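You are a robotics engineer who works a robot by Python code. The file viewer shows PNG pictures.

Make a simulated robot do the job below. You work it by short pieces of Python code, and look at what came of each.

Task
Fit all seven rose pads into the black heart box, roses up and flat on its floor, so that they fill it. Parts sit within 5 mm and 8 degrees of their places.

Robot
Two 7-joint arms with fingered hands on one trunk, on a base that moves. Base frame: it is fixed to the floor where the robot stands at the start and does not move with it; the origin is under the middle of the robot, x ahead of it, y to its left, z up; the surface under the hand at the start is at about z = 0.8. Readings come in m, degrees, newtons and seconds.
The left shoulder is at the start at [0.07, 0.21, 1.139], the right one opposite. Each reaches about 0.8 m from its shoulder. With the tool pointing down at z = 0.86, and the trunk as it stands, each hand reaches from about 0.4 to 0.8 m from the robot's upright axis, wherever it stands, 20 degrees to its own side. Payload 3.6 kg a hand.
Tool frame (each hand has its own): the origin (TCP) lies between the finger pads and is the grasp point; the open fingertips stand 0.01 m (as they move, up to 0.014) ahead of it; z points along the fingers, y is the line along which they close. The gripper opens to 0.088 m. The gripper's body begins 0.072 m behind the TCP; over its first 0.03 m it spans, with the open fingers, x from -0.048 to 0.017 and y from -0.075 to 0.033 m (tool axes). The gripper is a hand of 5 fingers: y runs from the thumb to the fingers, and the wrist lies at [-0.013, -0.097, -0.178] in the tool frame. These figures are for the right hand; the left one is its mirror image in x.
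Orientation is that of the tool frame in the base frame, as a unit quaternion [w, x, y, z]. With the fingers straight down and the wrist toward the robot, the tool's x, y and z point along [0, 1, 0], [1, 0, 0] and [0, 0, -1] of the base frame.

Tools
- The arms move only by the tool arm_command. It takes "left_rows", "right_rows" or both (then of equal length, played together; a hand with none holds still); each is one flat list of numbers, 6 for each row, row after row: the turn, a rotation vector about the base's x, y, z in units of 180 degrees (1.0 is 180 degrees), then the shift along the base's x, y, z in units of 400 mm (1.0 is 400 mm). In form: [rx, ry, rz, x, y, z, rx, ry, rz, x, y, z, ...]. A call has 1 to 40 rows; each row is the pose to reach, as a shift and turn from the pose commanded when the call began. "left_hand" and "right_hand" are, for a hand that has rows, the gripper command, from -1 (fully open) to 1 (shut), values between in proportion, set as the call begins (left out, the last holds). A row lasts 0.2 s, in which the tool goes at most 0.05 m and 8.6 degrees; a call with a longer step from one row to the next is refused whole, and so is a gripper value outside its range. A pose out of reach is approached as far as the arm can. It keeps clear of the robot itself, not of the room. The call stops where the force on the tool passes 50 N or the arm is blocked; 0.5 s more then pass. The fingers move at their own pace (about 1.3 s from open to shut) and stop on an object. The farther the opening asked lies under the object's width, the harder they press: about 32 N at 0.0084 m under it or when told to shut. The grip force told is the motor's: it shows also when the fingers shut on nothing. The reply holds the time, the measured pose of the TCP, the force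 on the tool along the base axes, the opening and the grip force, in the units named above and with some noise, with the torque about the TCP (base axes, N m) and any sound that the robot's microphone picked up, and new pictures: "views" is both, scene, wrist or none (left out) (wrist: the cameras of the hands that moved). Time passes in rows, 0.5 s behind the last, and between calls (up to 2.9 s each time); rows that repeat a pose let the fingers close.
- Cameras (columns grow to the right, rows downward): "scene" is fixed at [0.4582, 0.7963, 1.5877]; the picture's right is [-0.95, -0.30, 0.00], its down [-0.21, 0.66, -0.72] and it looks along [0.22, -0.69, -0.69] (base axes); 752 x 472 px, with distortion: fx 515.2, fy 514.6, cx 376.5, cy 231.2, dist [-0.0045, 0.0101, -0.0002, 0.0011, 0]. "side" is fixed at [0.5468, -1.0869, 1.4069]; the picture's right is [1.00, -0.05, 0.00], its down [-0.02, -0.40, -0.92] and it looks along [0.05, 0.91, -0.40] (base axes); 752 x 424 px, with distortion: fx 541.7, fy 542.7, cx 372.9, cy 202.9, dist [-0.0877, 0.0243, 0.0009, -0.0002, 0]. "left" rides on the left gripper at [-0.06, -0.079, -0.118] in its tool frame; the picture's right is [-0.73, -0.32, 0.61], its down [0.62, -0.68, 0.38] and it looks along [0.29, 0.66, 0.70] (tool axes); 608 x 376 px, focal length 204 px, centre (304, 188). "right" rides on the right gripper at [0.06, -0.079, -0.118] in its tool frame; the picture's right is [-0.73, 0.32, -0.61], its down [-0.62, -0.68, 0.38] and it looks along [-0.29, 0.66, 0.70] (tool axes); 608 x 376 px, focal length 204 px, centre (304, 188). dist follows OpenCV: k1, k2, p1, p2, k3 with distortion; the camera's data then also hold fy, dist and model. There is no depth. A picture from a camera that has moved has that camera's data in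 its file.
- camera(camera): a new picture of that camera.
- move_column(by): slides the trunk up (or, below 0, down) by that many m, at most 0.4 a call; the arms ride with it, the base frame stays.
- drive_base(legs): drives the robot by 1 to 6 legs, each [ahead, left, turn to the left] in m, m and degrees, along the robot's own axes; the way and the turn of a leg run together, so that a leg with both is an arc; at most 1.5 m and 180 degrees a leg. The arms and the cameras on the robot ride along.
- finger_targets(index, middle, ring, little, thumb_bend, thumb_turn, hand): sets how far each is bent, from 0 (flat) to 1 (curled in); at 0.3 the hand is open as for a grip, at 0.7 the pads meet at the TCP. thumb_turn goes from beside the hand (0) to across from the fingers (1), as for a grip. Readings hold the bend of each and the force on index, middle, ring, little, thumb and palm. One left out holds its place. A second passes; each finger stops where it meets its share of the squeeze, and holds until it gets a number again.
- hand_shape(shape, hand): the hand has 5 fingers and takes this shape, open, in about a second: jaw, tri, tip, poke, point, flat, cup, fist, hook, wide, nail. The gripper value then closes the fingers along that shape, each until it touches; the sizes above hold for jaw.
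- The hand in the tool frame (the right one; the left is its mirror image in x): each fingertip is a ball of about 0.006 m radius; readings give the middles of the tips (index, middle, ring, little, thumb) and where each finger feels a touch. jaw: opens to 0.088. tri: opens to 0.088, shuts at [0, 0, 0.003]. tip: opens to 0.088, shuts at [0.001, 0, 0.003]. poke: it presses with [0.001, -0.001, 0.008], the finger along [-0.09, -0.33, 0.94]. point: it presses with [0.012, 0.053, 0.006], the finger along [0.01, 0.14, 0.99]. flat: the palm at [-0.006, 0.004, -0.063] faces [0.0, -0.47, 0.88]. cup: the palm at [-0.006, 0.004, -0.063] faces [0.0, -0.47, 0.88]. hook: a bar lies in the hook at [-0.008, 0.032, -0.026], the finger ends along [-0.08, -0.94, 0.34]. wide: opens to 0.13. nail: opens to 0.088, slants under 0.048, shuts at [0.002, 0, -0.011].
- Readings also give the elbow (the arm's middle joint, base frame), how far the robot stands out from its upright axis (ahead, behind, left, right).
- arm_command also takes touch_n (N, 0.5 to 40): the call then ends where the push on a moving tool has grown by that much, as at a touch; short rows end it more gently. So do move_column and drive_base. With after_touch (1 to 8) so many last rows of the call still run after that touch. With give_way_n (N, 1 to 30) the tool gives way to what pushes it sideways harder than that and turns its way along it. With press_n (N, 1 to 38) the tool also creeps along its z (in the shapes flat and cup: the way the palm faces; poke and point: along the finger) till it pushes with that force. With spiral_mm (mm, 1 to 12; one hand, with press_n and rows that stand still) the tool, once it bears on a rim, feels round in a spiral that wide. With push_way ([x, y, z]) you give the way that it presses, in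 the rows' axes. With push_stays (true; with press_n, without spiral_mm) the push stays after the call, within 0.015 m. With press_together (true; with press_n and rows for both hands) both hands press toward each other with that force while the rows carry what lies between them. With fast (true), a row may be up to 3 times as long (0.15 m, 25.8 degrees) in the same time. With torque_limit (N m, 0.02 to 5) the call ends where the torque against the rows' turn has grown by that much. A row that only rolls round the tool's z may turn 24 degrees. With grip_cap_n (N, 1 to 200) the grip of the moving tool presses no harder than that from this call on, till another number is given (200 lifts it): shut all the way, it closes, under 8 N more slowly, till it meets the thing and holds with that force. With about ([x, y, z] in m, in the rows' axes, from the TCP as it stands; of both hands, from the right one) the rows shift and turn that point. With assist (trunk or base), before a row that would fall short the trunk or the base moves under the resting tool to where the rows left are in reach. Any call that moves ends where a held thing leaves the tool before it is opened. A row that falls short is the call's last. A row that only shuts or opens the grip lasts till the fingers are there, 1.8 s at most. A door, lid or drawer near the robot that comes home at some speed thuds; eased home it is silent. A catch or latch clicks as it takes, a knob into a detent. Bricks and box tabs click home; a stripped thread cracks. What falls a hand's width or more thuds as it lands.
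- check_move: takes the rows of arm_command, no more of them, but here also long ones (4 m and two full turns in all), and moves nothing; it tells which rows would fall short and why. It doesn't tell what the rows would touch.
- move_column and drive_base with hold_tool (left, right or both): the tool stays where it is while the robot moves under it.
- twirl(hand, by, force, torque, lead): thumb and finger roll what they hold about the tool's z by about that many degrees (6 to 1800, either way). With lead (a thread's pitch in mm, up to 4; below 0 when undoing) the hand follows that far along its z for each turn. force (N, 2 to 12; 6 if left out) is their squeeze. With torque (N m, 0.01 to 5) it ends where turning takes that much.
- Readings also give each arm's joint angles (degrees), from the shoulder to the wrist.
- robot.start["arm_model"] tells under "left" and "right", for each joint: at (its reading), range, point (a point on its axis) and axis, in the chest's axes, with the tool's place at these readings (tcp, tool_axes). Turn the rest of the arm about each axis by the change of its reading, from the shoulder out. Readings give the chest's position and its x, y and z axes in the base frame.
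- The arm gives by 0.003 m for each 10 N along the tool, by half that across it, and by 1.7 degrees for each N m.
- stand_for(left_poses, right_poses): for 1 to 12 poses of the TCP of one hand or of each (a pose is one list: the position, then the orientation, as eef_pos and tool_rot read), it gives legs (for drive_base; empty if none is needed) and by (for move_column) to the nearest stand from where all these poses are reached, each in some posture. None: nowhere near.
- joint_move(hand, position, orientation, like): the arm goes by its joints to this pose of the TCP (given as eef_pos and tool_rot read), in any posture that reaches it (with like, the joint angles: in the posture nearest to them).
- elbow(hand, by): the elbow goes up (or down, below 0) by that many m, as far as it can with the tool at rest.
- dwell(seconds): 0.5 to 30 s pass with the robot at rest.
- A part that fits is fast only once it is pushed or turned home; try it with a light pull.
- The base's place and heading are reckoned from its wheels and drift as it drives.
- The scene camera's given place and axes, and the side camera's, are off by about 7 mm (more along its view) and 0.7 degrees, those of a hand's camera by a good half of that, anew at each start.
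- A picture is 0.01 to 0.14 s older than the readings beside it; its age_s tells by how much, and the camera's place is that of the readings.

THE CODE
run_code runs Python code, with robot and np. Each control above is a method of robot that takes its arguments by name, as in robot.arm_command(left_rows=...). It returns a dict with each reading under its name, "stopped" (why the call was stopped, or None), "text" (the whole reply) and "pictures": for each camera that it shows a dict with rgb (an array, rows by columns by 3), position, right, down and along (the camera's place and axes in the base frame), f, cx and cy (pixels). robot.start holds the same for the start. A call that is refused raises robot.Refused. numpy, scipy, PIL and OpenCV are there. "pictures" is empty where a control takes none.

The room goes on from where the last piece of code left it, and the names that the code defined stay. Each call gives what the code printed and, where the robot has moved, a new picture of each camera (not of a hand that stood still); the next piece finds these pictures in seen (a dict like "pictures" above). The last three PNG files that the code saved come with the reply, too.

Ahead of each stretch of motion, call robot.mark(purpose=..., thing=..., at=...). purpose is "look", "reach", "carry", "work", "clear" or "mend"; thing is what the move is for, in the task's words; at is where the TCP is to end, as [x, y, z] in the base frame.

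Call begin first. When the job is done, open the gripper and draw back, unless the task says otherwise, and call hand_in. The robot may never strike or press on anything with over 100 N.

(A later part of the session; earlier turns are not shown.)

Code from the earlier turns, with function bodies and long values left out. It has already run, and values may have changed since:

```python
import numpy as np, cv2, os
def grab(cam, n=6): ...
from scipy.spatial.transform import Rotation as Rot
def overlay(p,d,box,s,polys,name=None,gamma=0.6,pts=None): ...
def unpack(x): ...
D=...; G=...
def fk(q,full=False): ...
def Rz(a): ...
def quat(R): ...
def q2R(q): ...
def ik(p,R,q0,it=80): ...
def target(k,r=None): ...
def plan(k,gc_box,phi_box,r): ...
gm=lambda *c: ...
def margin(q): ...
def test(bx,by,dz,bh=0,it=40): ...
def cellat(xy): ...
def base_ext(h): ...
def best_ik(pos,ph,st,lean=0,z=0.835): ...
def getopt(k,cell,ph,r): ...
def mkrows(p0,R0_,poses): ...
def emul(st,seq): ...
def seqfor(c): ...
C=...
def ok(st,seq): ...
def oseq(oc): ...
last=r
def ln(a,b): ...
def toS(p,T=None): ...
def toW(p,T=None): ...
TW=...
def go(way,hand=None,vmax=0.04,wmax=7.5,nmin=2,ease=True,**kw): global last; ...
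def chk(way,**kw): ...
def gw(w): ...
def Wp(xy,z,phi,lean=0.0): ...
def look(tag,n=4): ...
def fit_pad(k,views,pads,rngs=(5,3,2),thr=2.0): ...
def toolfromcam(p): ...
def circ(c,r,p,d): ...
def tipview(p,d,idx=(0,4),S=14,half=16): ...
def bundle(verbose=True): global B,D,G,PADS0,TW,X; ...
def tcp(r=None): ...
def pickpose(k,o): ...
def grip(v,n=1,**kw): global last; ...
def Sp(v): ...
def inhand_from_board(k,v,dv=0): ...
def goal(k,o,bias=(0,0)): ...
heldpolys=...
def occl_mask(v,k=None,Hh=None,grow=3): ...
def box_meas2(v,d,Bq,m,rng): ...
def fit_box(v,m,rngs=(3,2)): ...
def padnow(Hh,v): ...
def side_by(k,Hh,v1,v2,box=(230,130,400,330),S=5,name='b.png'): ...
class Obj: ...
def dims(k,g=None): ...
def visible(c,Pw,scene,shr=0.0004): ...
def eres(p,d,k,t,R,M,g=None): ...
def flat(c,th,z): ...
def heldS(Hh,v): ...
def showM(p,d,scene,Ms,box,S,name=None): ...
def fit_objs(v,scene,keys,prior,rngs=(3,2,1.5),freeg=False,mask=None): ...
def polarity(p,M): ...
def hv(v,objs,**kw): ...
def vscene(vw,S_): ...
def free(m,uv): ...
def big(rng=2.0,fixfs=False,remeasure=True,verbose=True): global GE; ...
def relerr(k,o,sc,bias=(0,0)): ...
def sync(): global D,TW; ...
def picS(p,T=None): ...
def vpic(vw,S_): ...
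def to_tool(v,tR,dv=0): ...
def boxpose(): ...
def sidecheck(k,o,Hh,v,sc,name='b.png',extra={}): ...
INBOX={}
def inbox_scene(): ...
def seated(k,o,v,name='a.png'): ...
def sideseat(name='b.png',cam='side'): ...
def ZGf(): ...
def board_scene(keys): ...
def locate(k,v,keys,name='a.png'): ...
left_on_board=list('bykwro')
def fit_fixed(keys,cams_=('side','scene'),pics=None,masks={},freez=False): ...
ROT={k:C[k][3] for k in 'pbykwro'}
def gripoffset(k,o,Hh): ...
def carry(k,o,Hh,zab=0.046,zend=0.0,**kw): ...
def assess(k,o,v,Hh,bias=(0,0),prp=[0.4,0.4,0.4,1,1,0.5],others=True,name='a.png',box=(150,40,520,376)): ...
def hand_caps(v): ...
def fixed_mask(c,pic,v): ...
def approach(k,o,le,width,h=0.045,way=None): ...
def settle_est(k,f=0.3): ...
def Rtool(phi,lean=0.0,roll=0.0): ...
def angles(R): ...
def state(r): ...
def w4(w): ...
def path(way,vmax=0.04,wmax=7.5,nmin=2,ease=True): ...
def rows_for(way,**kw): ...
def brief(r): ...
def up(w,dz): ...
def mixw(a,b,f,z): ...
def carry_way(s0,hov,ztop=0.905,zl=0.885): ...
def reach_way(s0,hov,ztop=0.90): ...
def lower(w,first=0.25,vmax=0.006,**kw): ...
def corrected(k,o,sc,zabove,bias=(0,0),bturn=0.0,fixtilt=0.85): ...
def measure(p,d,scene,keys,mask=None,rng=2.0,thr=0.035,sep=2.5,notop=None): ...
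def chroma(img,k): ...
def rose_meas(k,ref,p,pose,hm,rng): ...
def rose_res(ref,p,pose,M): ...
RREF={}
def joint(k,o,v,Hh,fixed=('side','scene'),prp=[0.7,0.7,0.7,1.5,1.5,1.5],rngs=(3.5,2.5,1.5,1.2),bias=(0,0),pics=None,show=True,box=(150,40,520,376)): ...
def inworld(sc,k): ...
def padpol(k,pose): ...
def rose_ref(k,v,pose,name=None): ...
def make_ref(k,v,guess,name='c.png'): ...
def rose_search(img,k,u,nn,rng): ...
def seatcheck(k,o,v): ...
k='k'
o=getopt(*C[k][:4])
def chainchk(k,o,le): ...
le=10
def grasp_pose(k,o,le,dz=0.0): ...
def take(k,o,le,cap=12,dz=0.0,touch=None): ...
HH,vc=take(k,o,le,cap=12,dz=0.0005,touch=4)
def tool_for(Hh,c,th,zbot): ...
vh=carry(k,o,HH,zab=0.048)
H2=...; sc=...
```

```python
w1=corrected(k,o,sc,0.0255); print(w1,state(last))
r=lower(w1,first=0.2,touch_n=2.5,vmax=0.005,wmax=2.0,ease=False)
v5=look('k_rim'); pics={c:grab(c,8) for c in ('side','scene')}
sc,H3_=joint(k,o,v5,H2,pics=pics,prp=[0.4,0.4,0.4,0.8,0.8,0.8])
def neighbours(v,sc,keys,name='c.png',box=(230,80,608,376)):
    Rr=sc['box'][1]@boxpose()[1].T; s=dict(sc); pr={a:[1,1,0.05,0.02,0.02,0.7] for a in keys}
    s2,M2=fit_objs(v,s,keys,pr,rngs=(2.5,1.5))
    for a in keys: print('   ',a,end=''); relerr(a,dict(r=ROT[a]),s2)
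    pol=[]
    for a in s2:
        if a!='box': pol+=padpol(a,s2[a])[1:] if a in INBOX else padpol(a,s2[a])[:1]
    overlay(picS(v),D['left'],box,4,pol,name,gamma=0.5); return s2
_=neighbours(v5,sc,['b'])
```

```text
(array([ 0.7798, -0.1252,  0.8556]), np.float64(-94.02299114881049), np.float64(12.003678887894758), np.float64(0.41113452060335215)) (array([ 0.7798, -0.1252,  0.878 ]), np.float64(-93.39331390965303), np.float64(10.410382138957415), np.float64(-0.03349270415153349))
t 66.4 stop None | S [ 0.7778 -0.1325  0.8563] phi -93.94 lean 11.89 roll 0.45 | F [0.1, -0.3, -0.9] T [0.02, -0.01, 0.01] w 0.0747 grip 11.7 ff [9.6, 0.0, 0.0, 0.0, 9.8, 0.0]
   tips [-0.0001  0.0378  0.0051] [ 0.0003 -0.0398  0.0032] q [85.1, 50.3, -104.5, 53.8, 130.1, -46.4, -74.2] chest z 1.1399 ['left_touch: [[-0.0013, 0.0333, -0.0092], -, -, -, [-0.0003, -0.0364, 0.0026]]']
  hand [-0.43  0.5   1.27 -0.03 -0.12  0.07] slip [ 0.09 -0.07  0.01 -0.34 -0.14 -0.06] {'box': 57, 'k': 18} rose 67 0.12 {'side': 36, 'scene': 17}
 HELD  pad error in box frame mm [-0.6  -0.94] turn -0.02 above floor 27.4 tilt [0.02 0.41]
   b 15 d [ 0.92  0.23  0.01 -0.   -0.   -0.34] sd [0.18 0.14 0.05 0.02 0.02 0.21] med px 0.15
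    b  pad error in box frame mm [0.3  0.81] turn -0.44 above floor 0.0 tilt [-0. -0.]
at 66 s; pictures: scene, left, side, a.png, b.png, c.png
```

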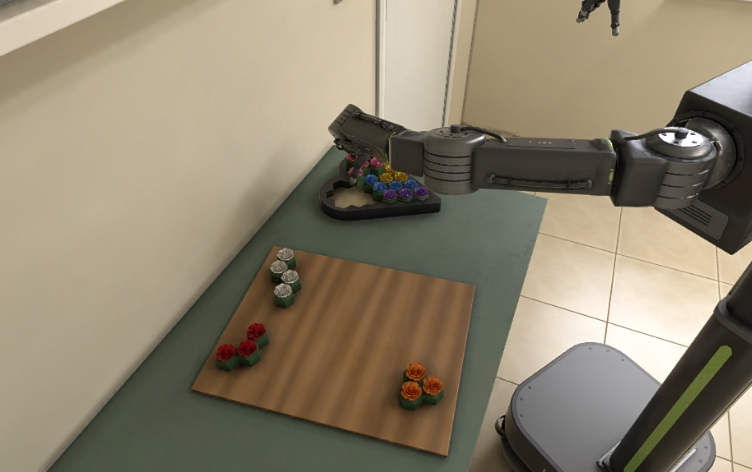

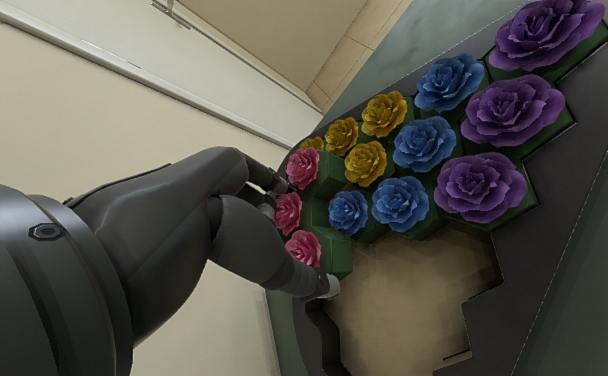

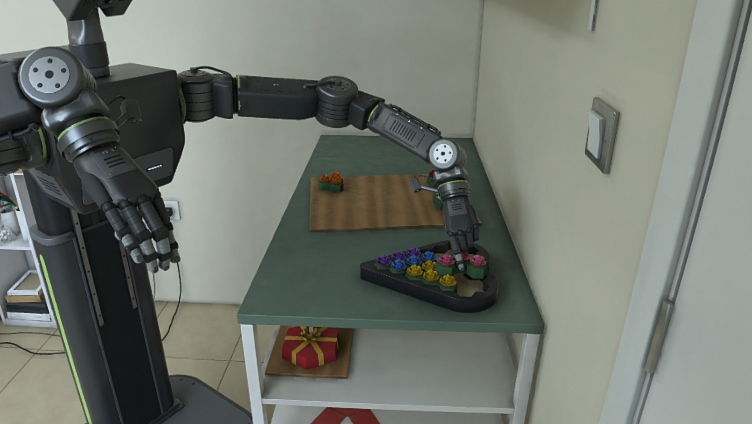

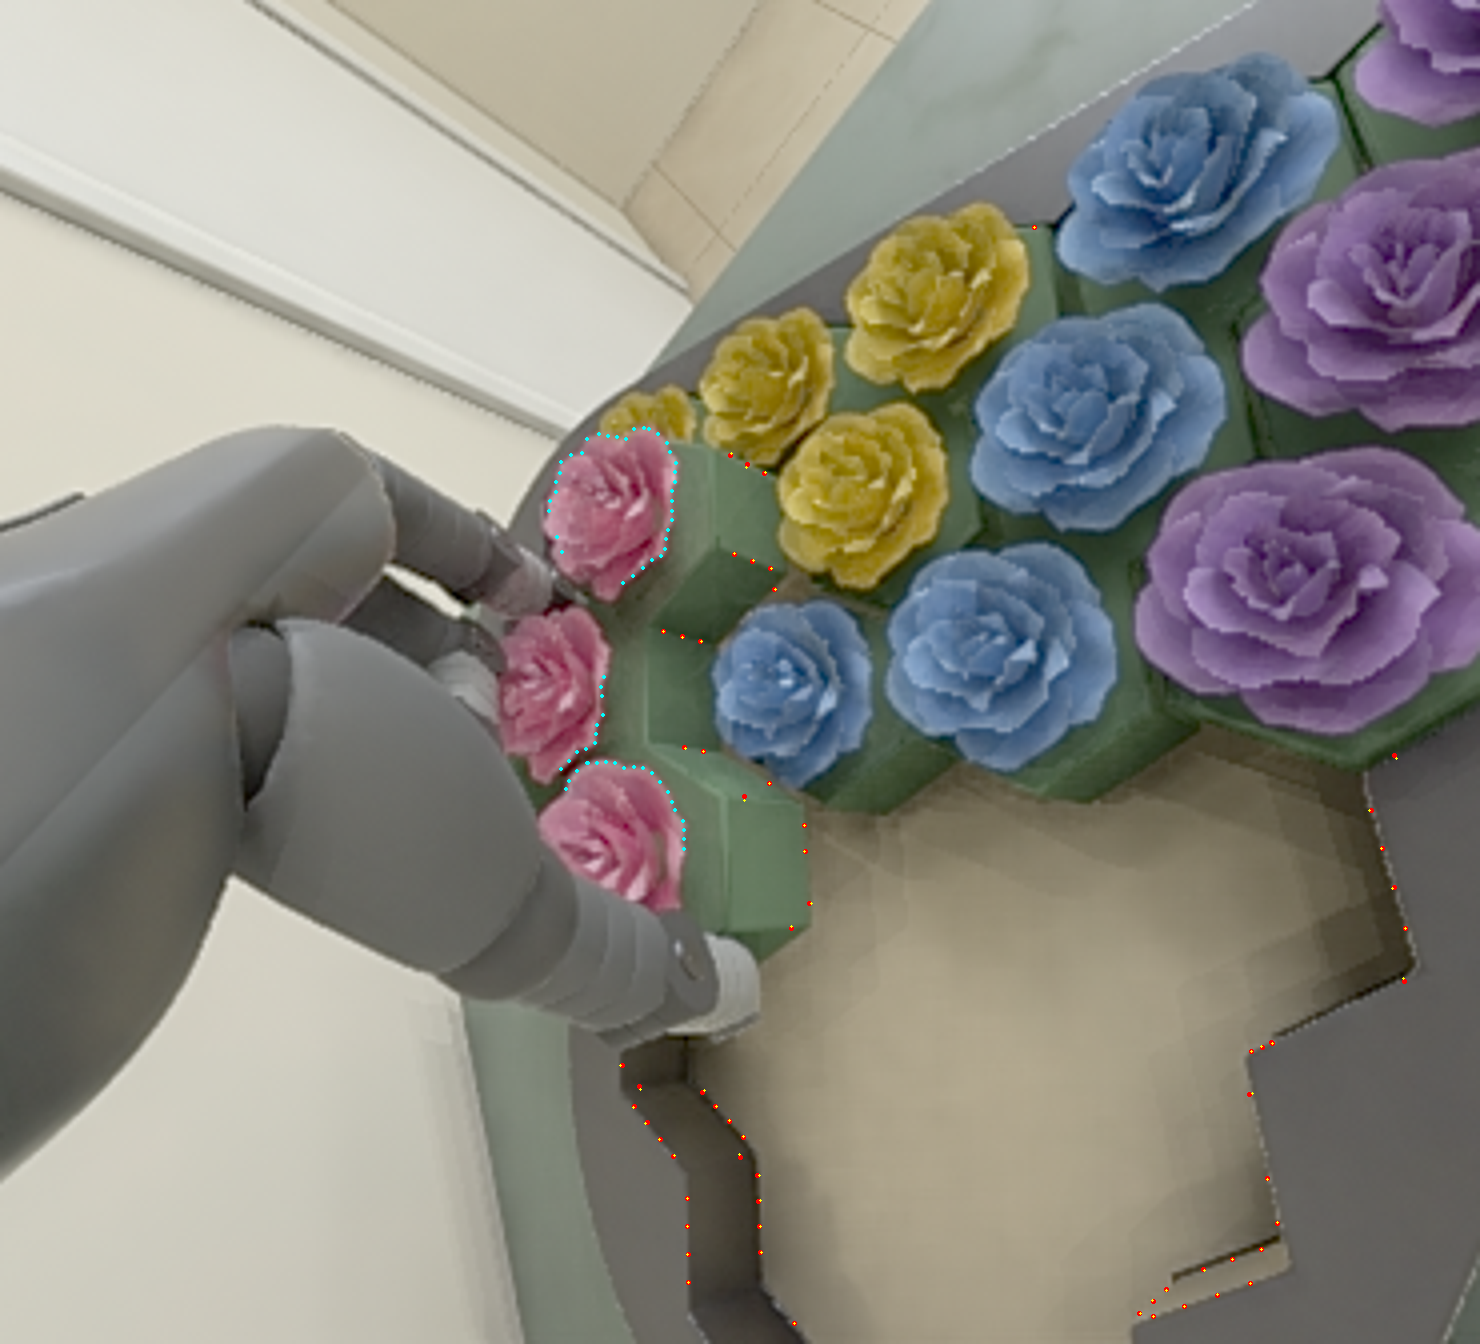

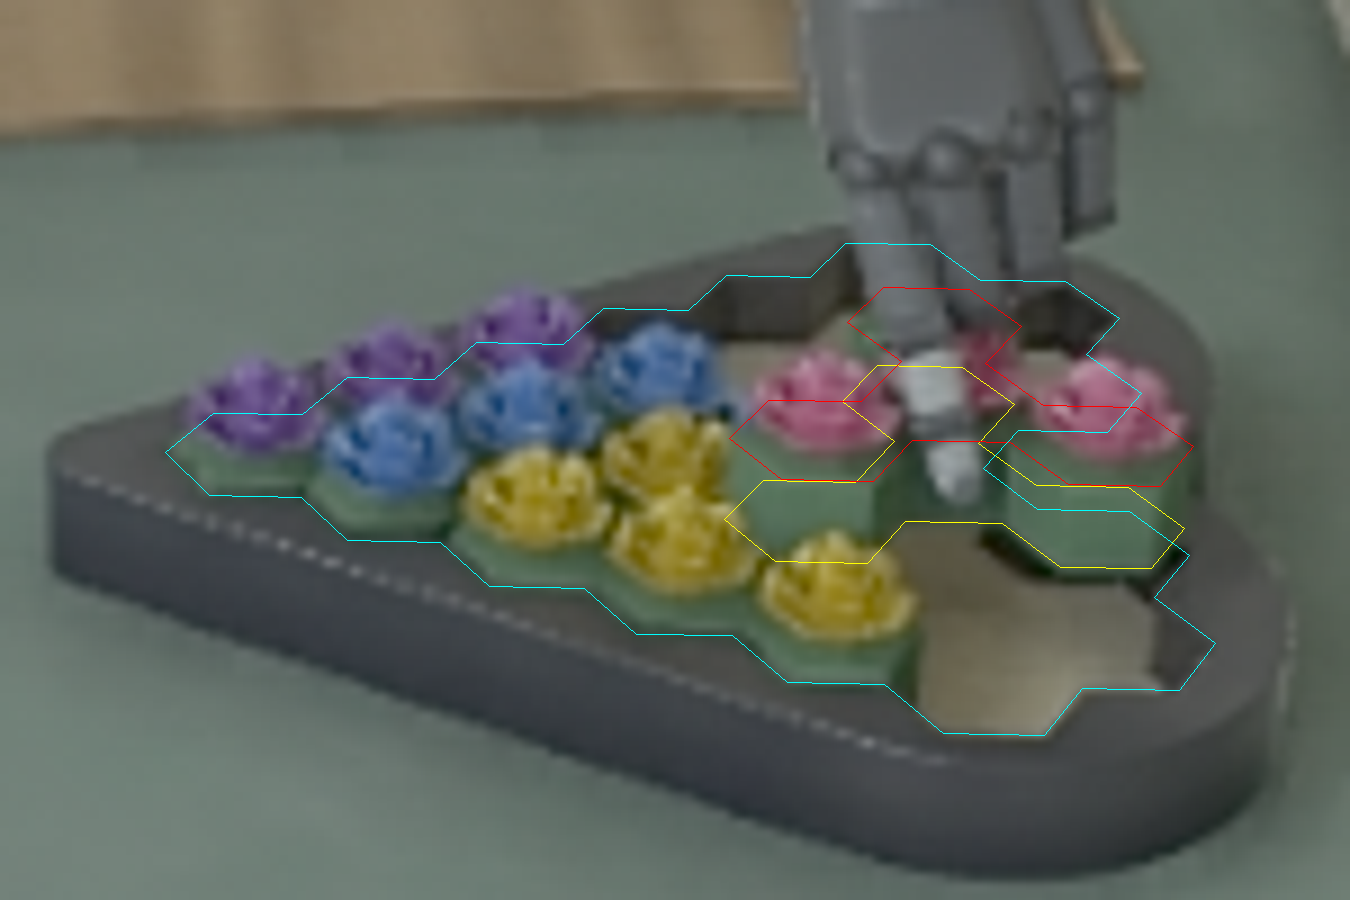

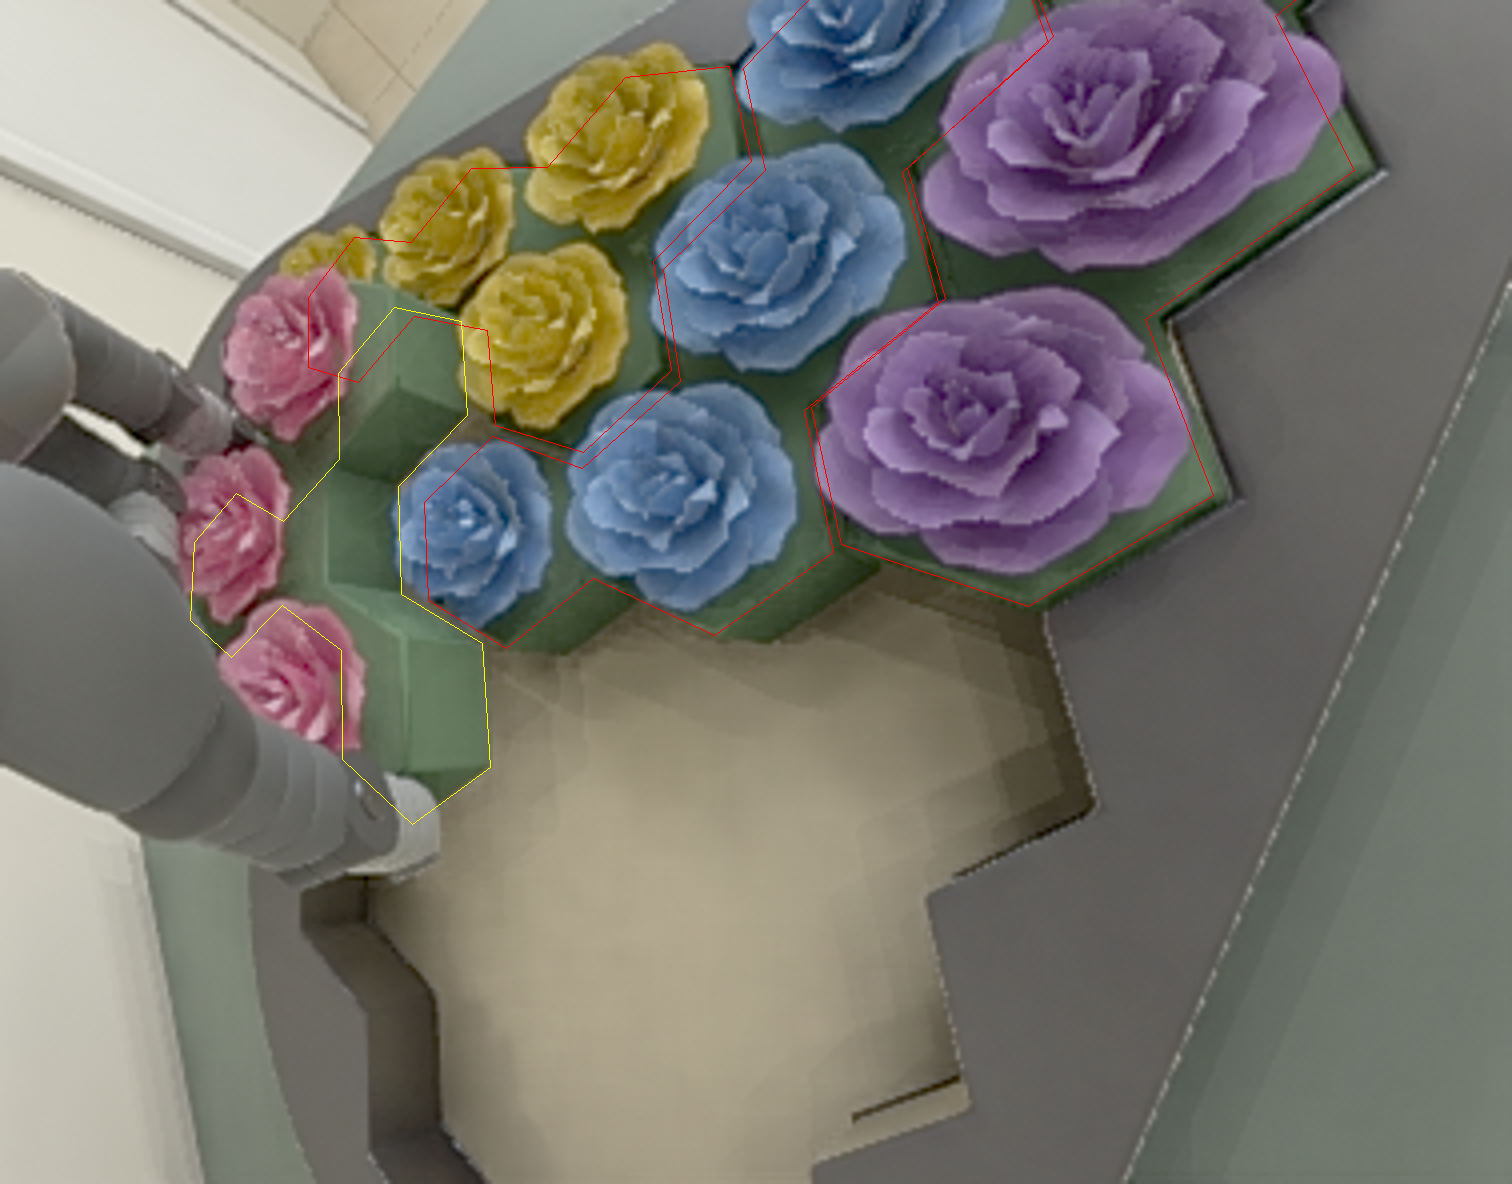

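```python
INBOX['b']=dict(c=target('b')[0]+[-0.0002,0.0006],th=-60.3)
w2=corrected(k,o,sc,-0.001,bias=(0.0,0.0002),fixtilt=0.5); print(w2,state(last))
r=lower(w2,first=0.08,touch_n=2.5,vmax=0.0035,ease=False)
v6=look('k_in'); sc,H4=joint(k,o,v6,H3_,prp=[0.5,0.5,0.5,1,1,1])
```

```text
(array([ 0.7796, -0.1245,  0.8284]), np.float64(-93.92314635239765), np.float64(11.901074784895638), np.float64(0.6555122662404236)) (array([ 0.7789, -0.1255,  0.8568]), np.float64(-93.94373377095242), np.float64(11.889445541552298), np.float64(0.45008284065997844))
t 69.0 stop stopped in row 9 (left hand): the force on the tool changed by as much as was asked; the commanded pose now lies on the row's line, as far along as the tool got | S [ 0.7799 -0.1309  0.8321] phi -93.98 lean 11.81 roll 0.66 | F [-0.5, 0.2, 1.3] T [0.08, -0.02, 0.01] w 0.0751 grip 12.2 ff [10.0, 0.1, 0.1, 0.2, 10.0, 0.0]
   tips [-0.0001  0.0378  0.0051] [-0.0009 -0.0399  0.0025] q [81.0, 48.5, -102.2, 50.2, 130.9, -45.6, -77.3] chest z 1.1399 ['left_touch: [[-0.0009, 0.0339, -0.0091], -, -, -, [-0.0014, -0.0358, 0.0014]]']
  hand [-0.45 -0.5  -0.94  0.04 -0.16  0.31] slip [-0.53 -0.1   0.22  0.41 -0.02  0.73] {'box': 53, 'k': 4} rose 65 0.11 {'side': 20, 'scene': 5}
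 HELD  pad error in box frame mm [ 1.09 -0.03] turn 0.91 above floor 1.0 tilt [ 0.08 -0.28]
at 69 s; pictures: scene, left, side, a.png, b.png
```

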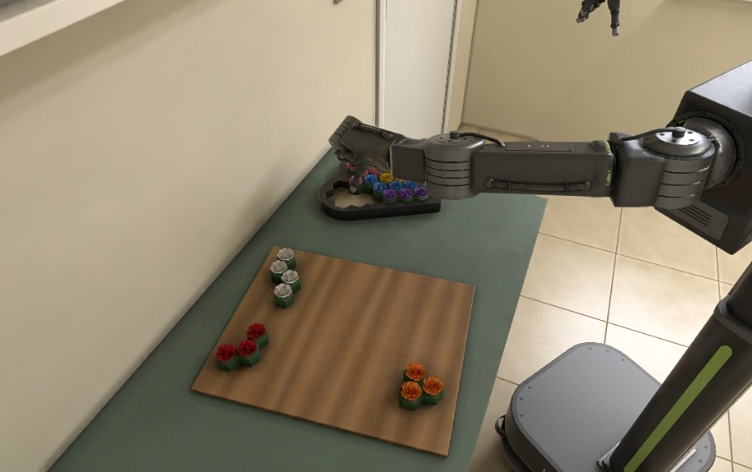

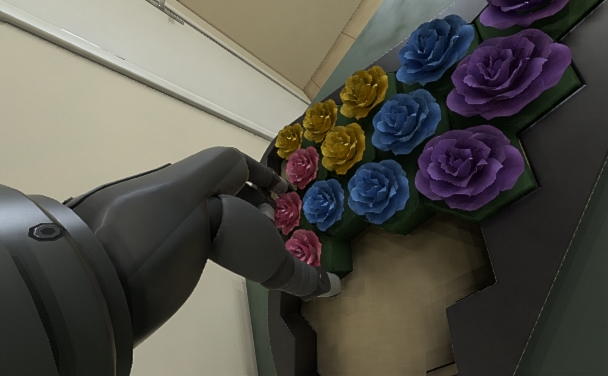

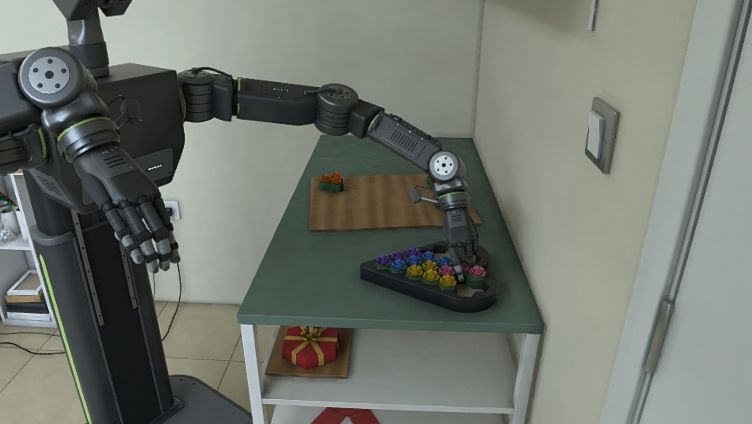

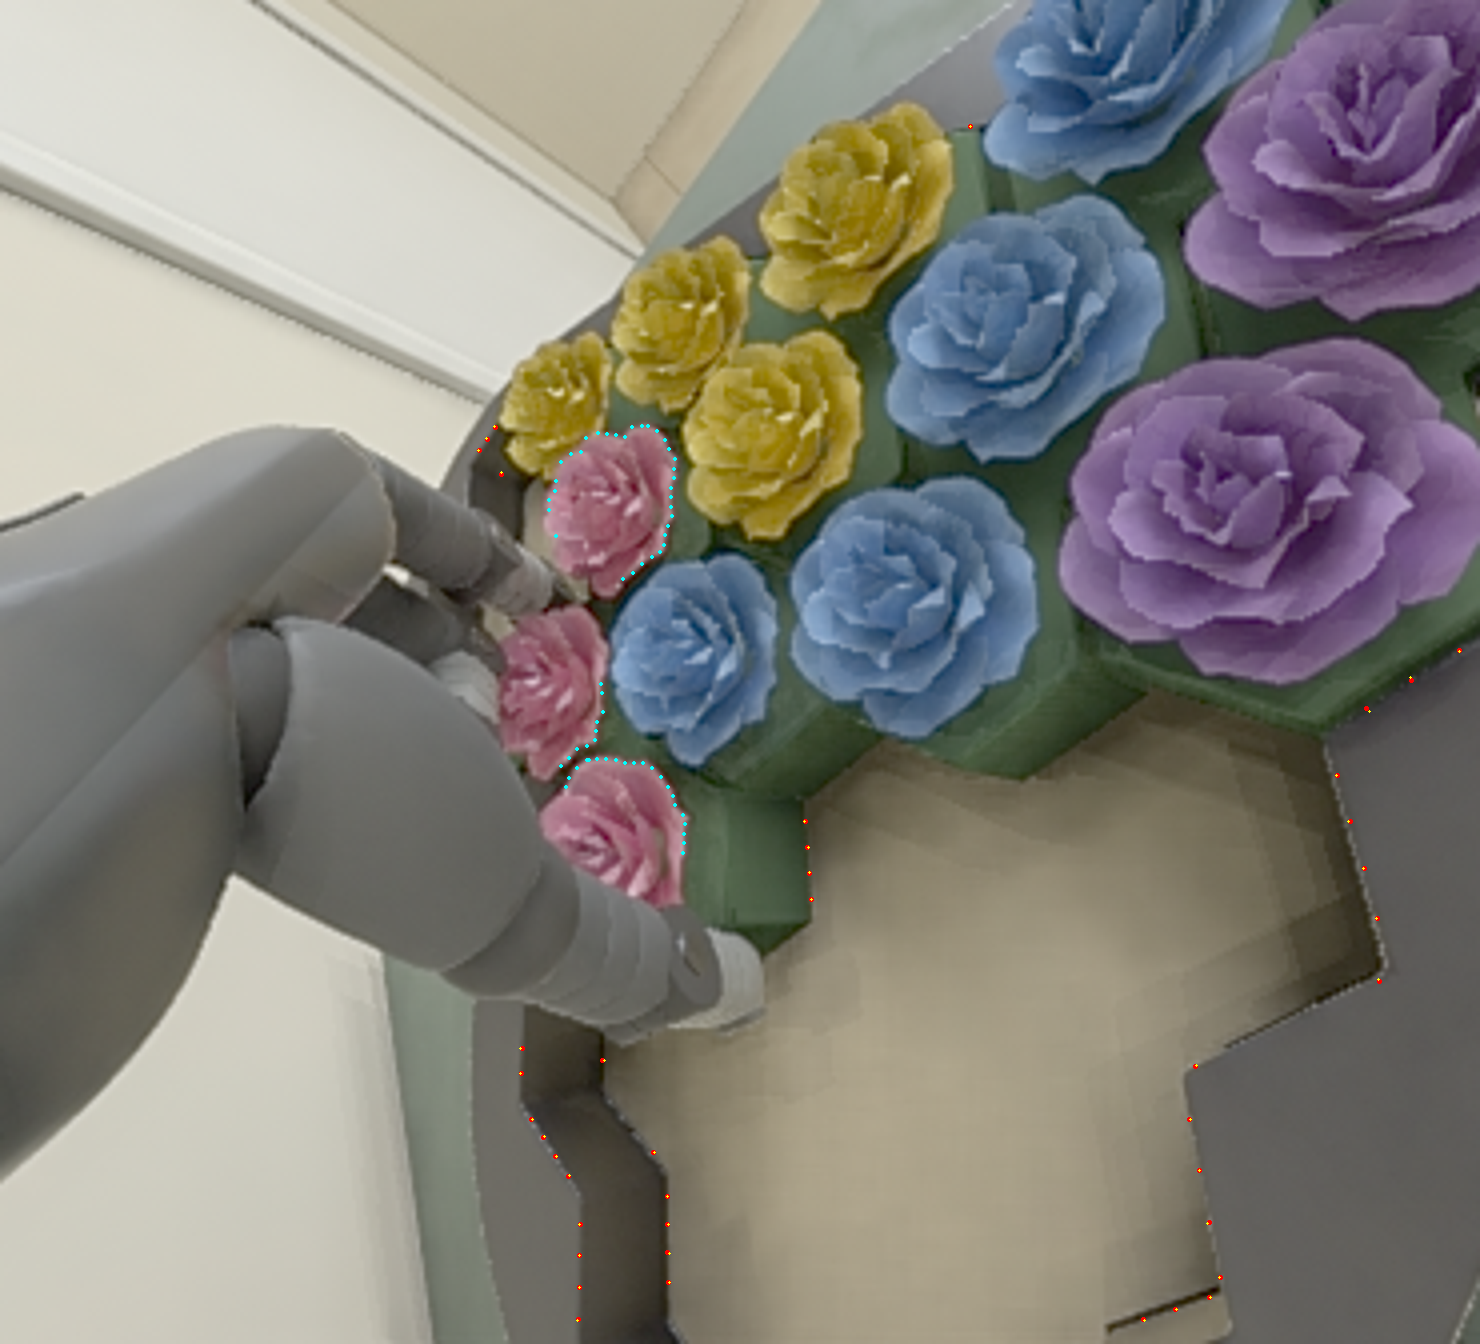

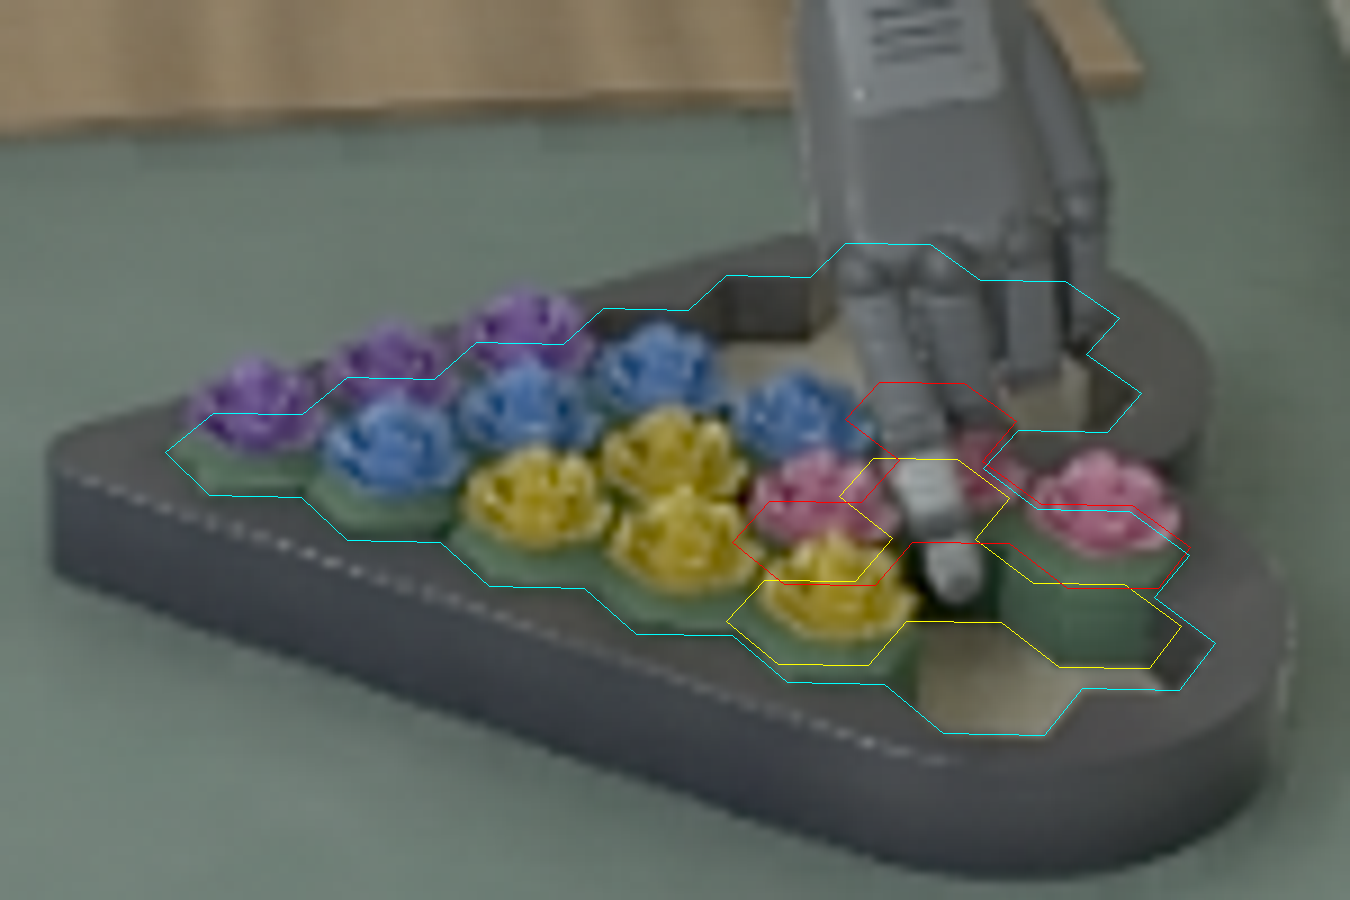

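```python
import inspect
robot.mark(purpose='clear',thing='pink rose pad',at=[float(x) for x in state(last)[0]])
grip(gw(0.084))
vr=look('k_rel'); sc=seatcheck(k,o,vr); print(INBOX)
```

```text
t 74.5 stop None | S [ 0.7796 -0.1308  0.8321] phi -94.01 lean 11.83 roll 0.57 | F [-1.7, -0.2, 1.2] T [0.04, -0.04, 0.01] w 0.0793 grip 0.0 ff [1.1, 0.1, 0.1, 0.1, 0.3, 0.0]
   tips [-0.0002  0.0425  0.004 ] [-0.001  -0.0448  0.0032] q [80.9, 48.7, -102.1, 50.4, 131.0, -45.6, -77.3] chest z 1.1399 ['left_touch: [[-0.0006, 0.0318, -0.0089], -, -, -, [-0.0012, -0.0381, 0.0007]]']
  hand [-0.49 -0.34 -0.83  0.02 -0.18  0.34] slip [ 1.61  1.96  1.87  0.82  0.27 -0.53] {'box': 57, 'k': 6} rose 72 0.20 {'side': 19, 'scene': 7}
 HELD  pad error in box frame mm [0.84 2.03] turn -0.19 above floor 0.8 tilt [ 0.17 -0.83]
  pad error in box frame mm [0.84 2.03] turn -0.19 above floor 0.8 tilt [ 0.17 -0.83]
{'p': {'c': array([0.0315, 0.0178]), 'th': -60.0}, 'b': {'c': array([0.0777, 0.0006]), 'th': -60.3}, 'y': {'c': array([ 0.0933, -0.0453]), 'th': 180.7}, 'k': {'c': array([ 0.1567, -0.017 ]), 'th': np.float64(-60.19181953131411)}}
at 75 s; pictures: scene, left, side, a.png, b.png
```

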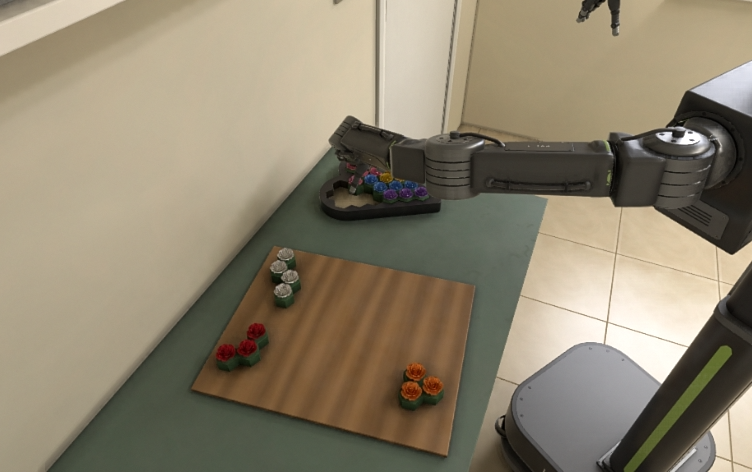

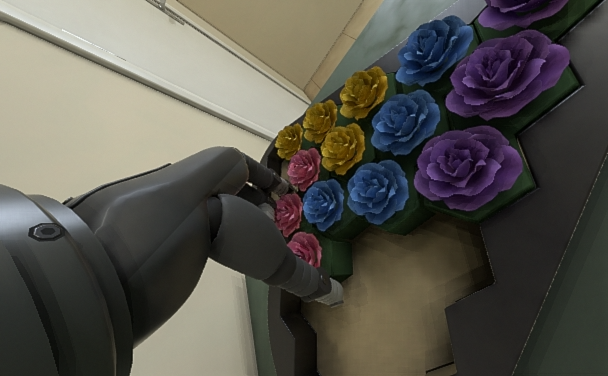

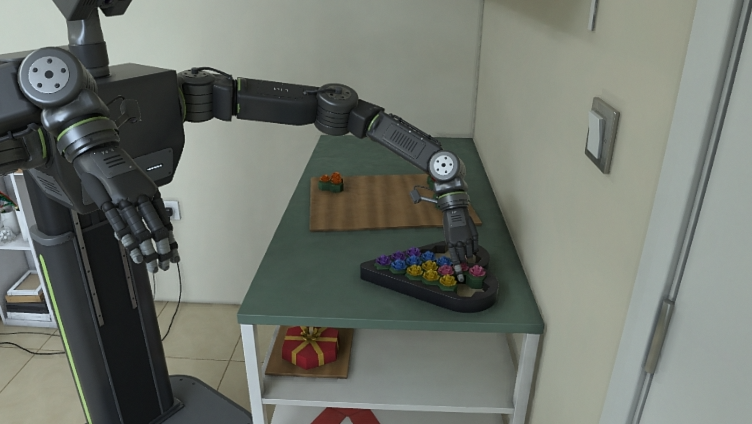

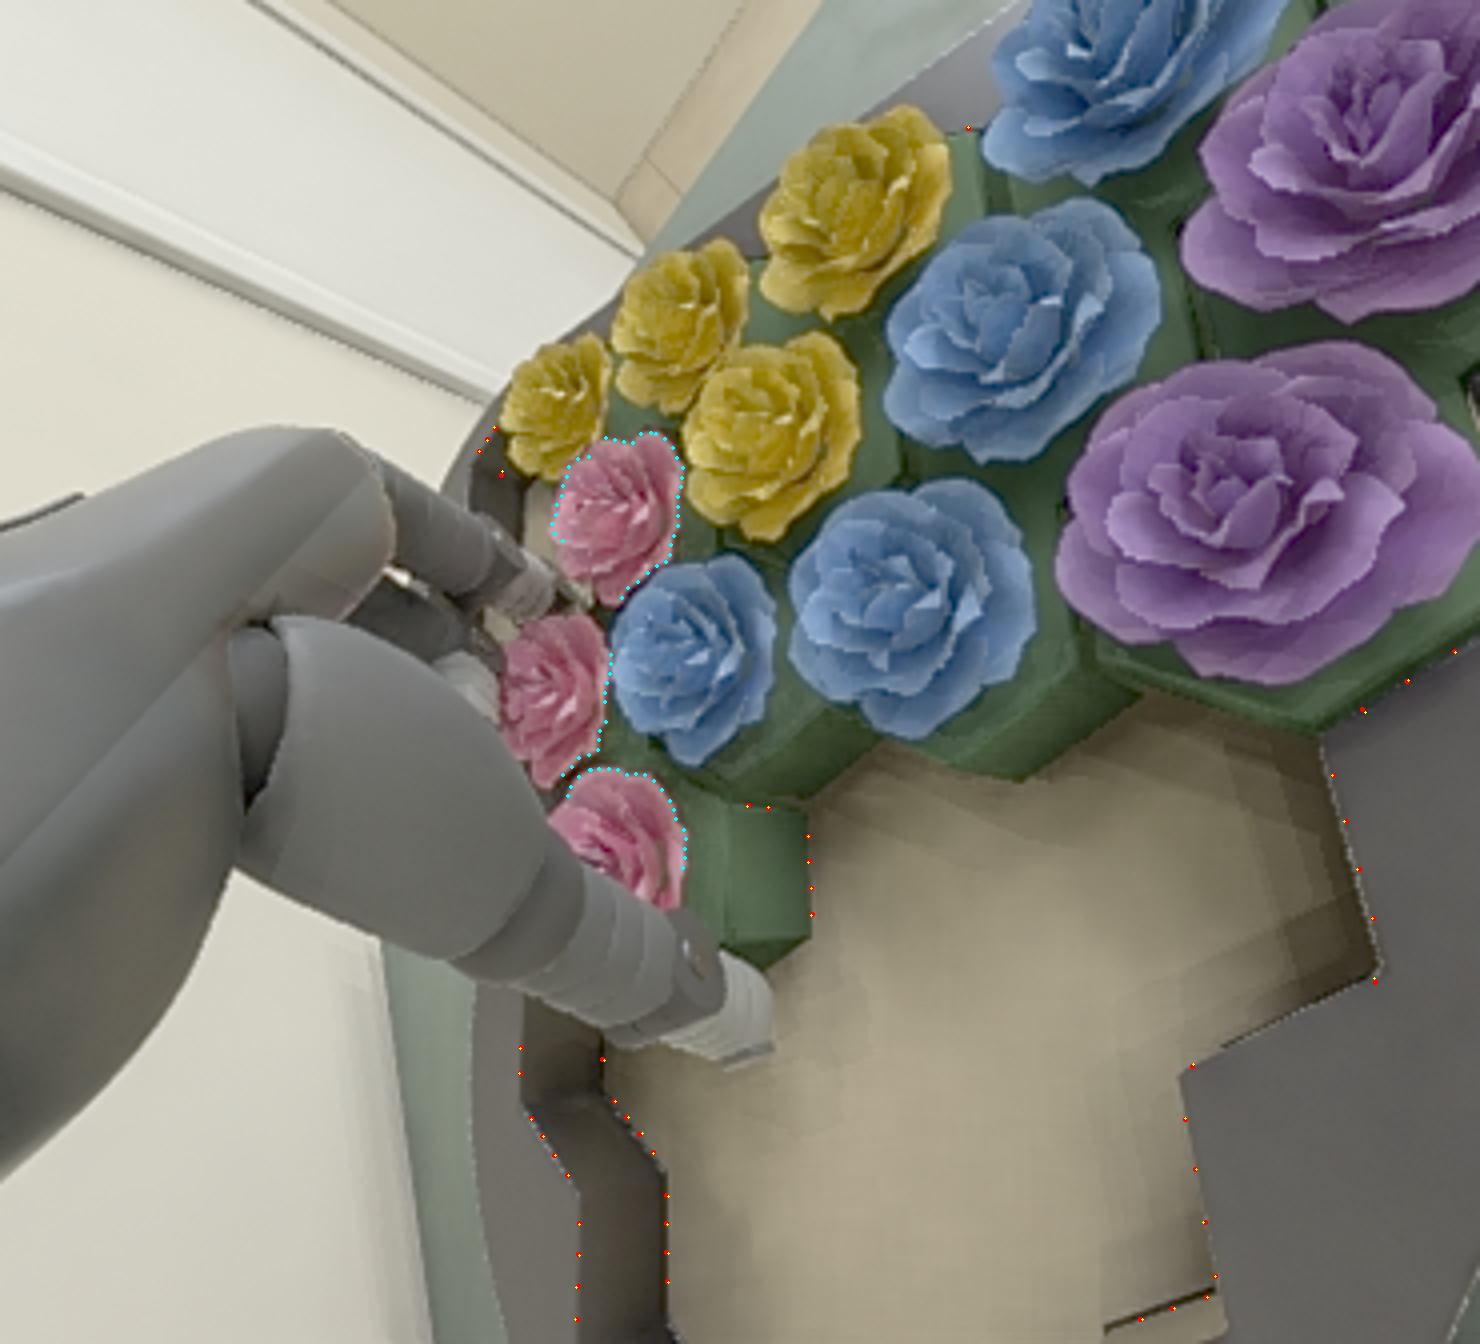

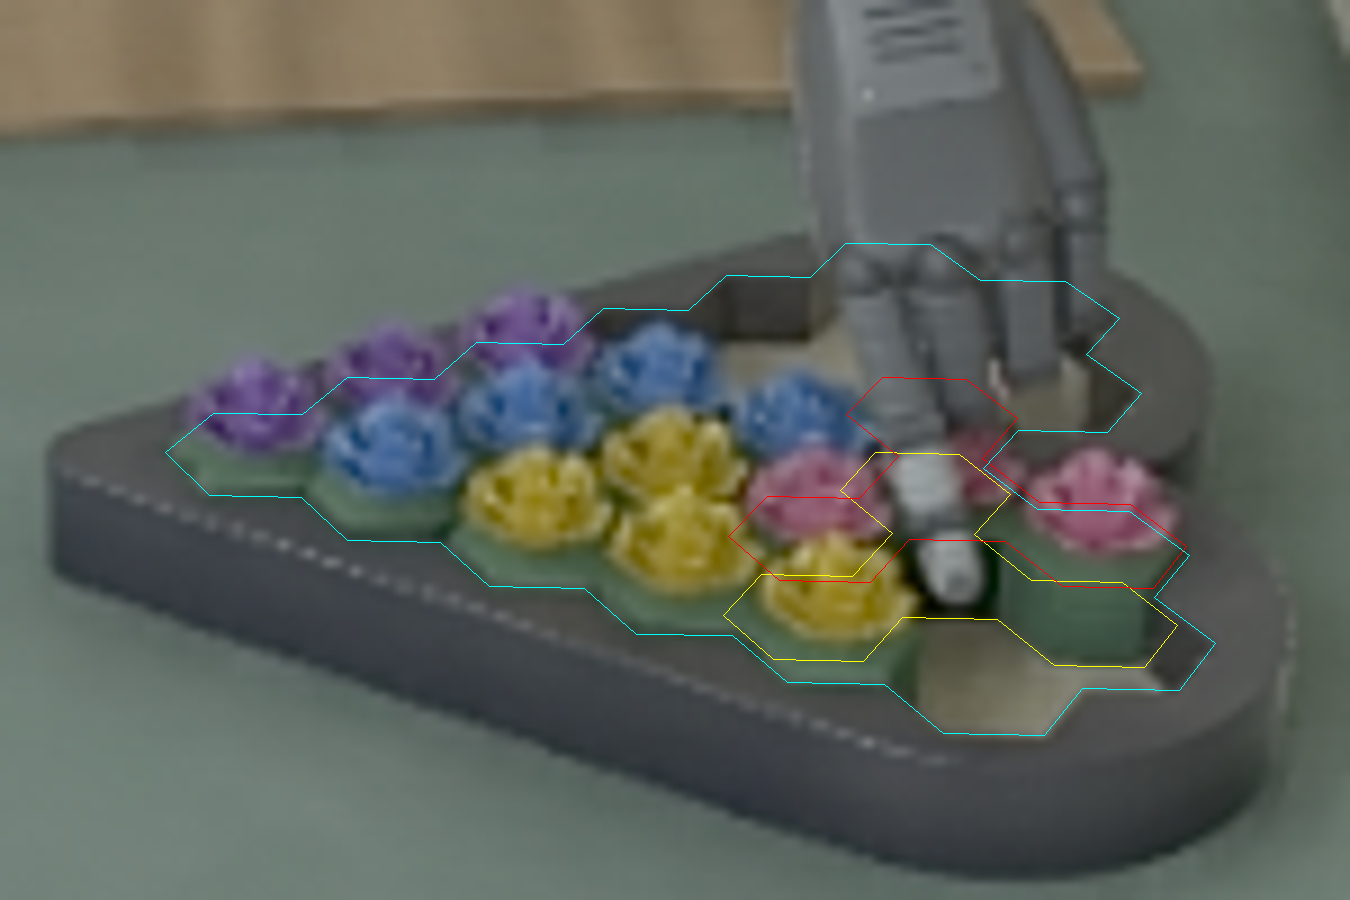

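```python
print(C)
k='w'; o=getopt(*C[k][:4]); print(o)
for le in (15,20,25,30): chainchk(k,o,le)
```

```text
{'p': ('p', (1, 1), -90, -60, 0), 'p2': ('p', (1, 1), -30, -60, 0), 'b': ('b', (3, 2), -90, -60, 0), 'y': ('y', (3, 0), 30, 180, 0), 'k': ('k', (5, 3), -90, -60, 10), 'w': ('w', (5, 4), -30, 60, 25), 'r': ('r', (5, 5), -30, -60, 0), 'o': ('o', (5, 0), 30, 60, 0)}
{'gl': array([ 0.0156, -0.027 ]), 'pick': array([0.8353, 0.1771]), 'place': array([ 0.797 , -0.0853]), 'phk': np.float64(-87.84907395871546), 'php': np.float64(-35.00099440096523), 'r': 60, 'g': array([0.1715, 0.045 ]), 'ph': -30, 'n': 2, 'offc': np.float64(0.015588457268119886), 'alo': np.float64(-0.02699999999999999), 'thumb': 'r', 'finger': '#', 'cell': (5, 4)}
w 15 left hand would fall short: row 5, 6, 7 (row 5: the arm is stretched; short by 0.015 m and 0.0 degrees; another posture of the arm reaches the last pose; with assist the robot looks for a place from which the rows are in reach)
w 20 every row is in reach
w 25 every row is in reach
w 30 every row is in reach
at 75 s; pictures: scene, side
```

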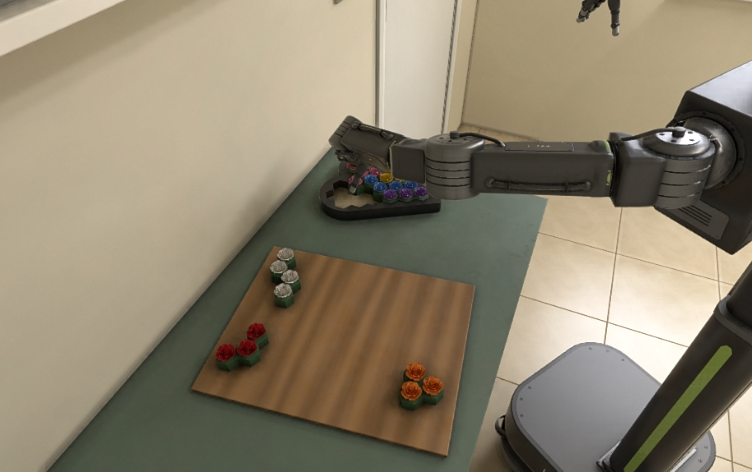

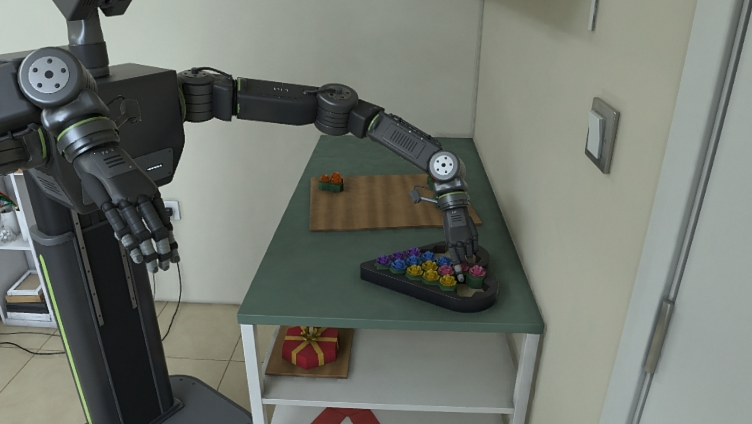

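```python
k='w'; o=getopt(*C[k][:4]); le=23
v1=approach(k,o,le,0.085)
```

```text
12 every row is in reach
t 77.5 stop None | S [0.8357 0.1747 0.8706] phi -86.91 lean 22.97 roll -0.06 | F [0.1, -0.4, 0.1] T [-0.03, 0.02, 0.0] w 0.0814 grip 0.0 ff [0.0, 0.0, 0.0, 0.0, 0.0, 0.1]
   tips [0.0002 0.0467 0.0026] [ 0.0008 -0.0486  0.0019] q [74.5, 73.5, -93.2, 37.7, 144.9, -58.4, -111.9] chest z 1.1425 []
   w 37 d [ 0.36 -0.46 -0.46  0.01  0.01  0.03] sd [0.13 0.07 0.27 0.05 0.05 0.09] med px 0.10
  located w {'c': array([0.8214, 0.202 ]), 'th': np.float64(2.5943912332670074)} shift mm [ 0.4 -0.5]
at 77 s; pictures: scene, left, side, a.png
```

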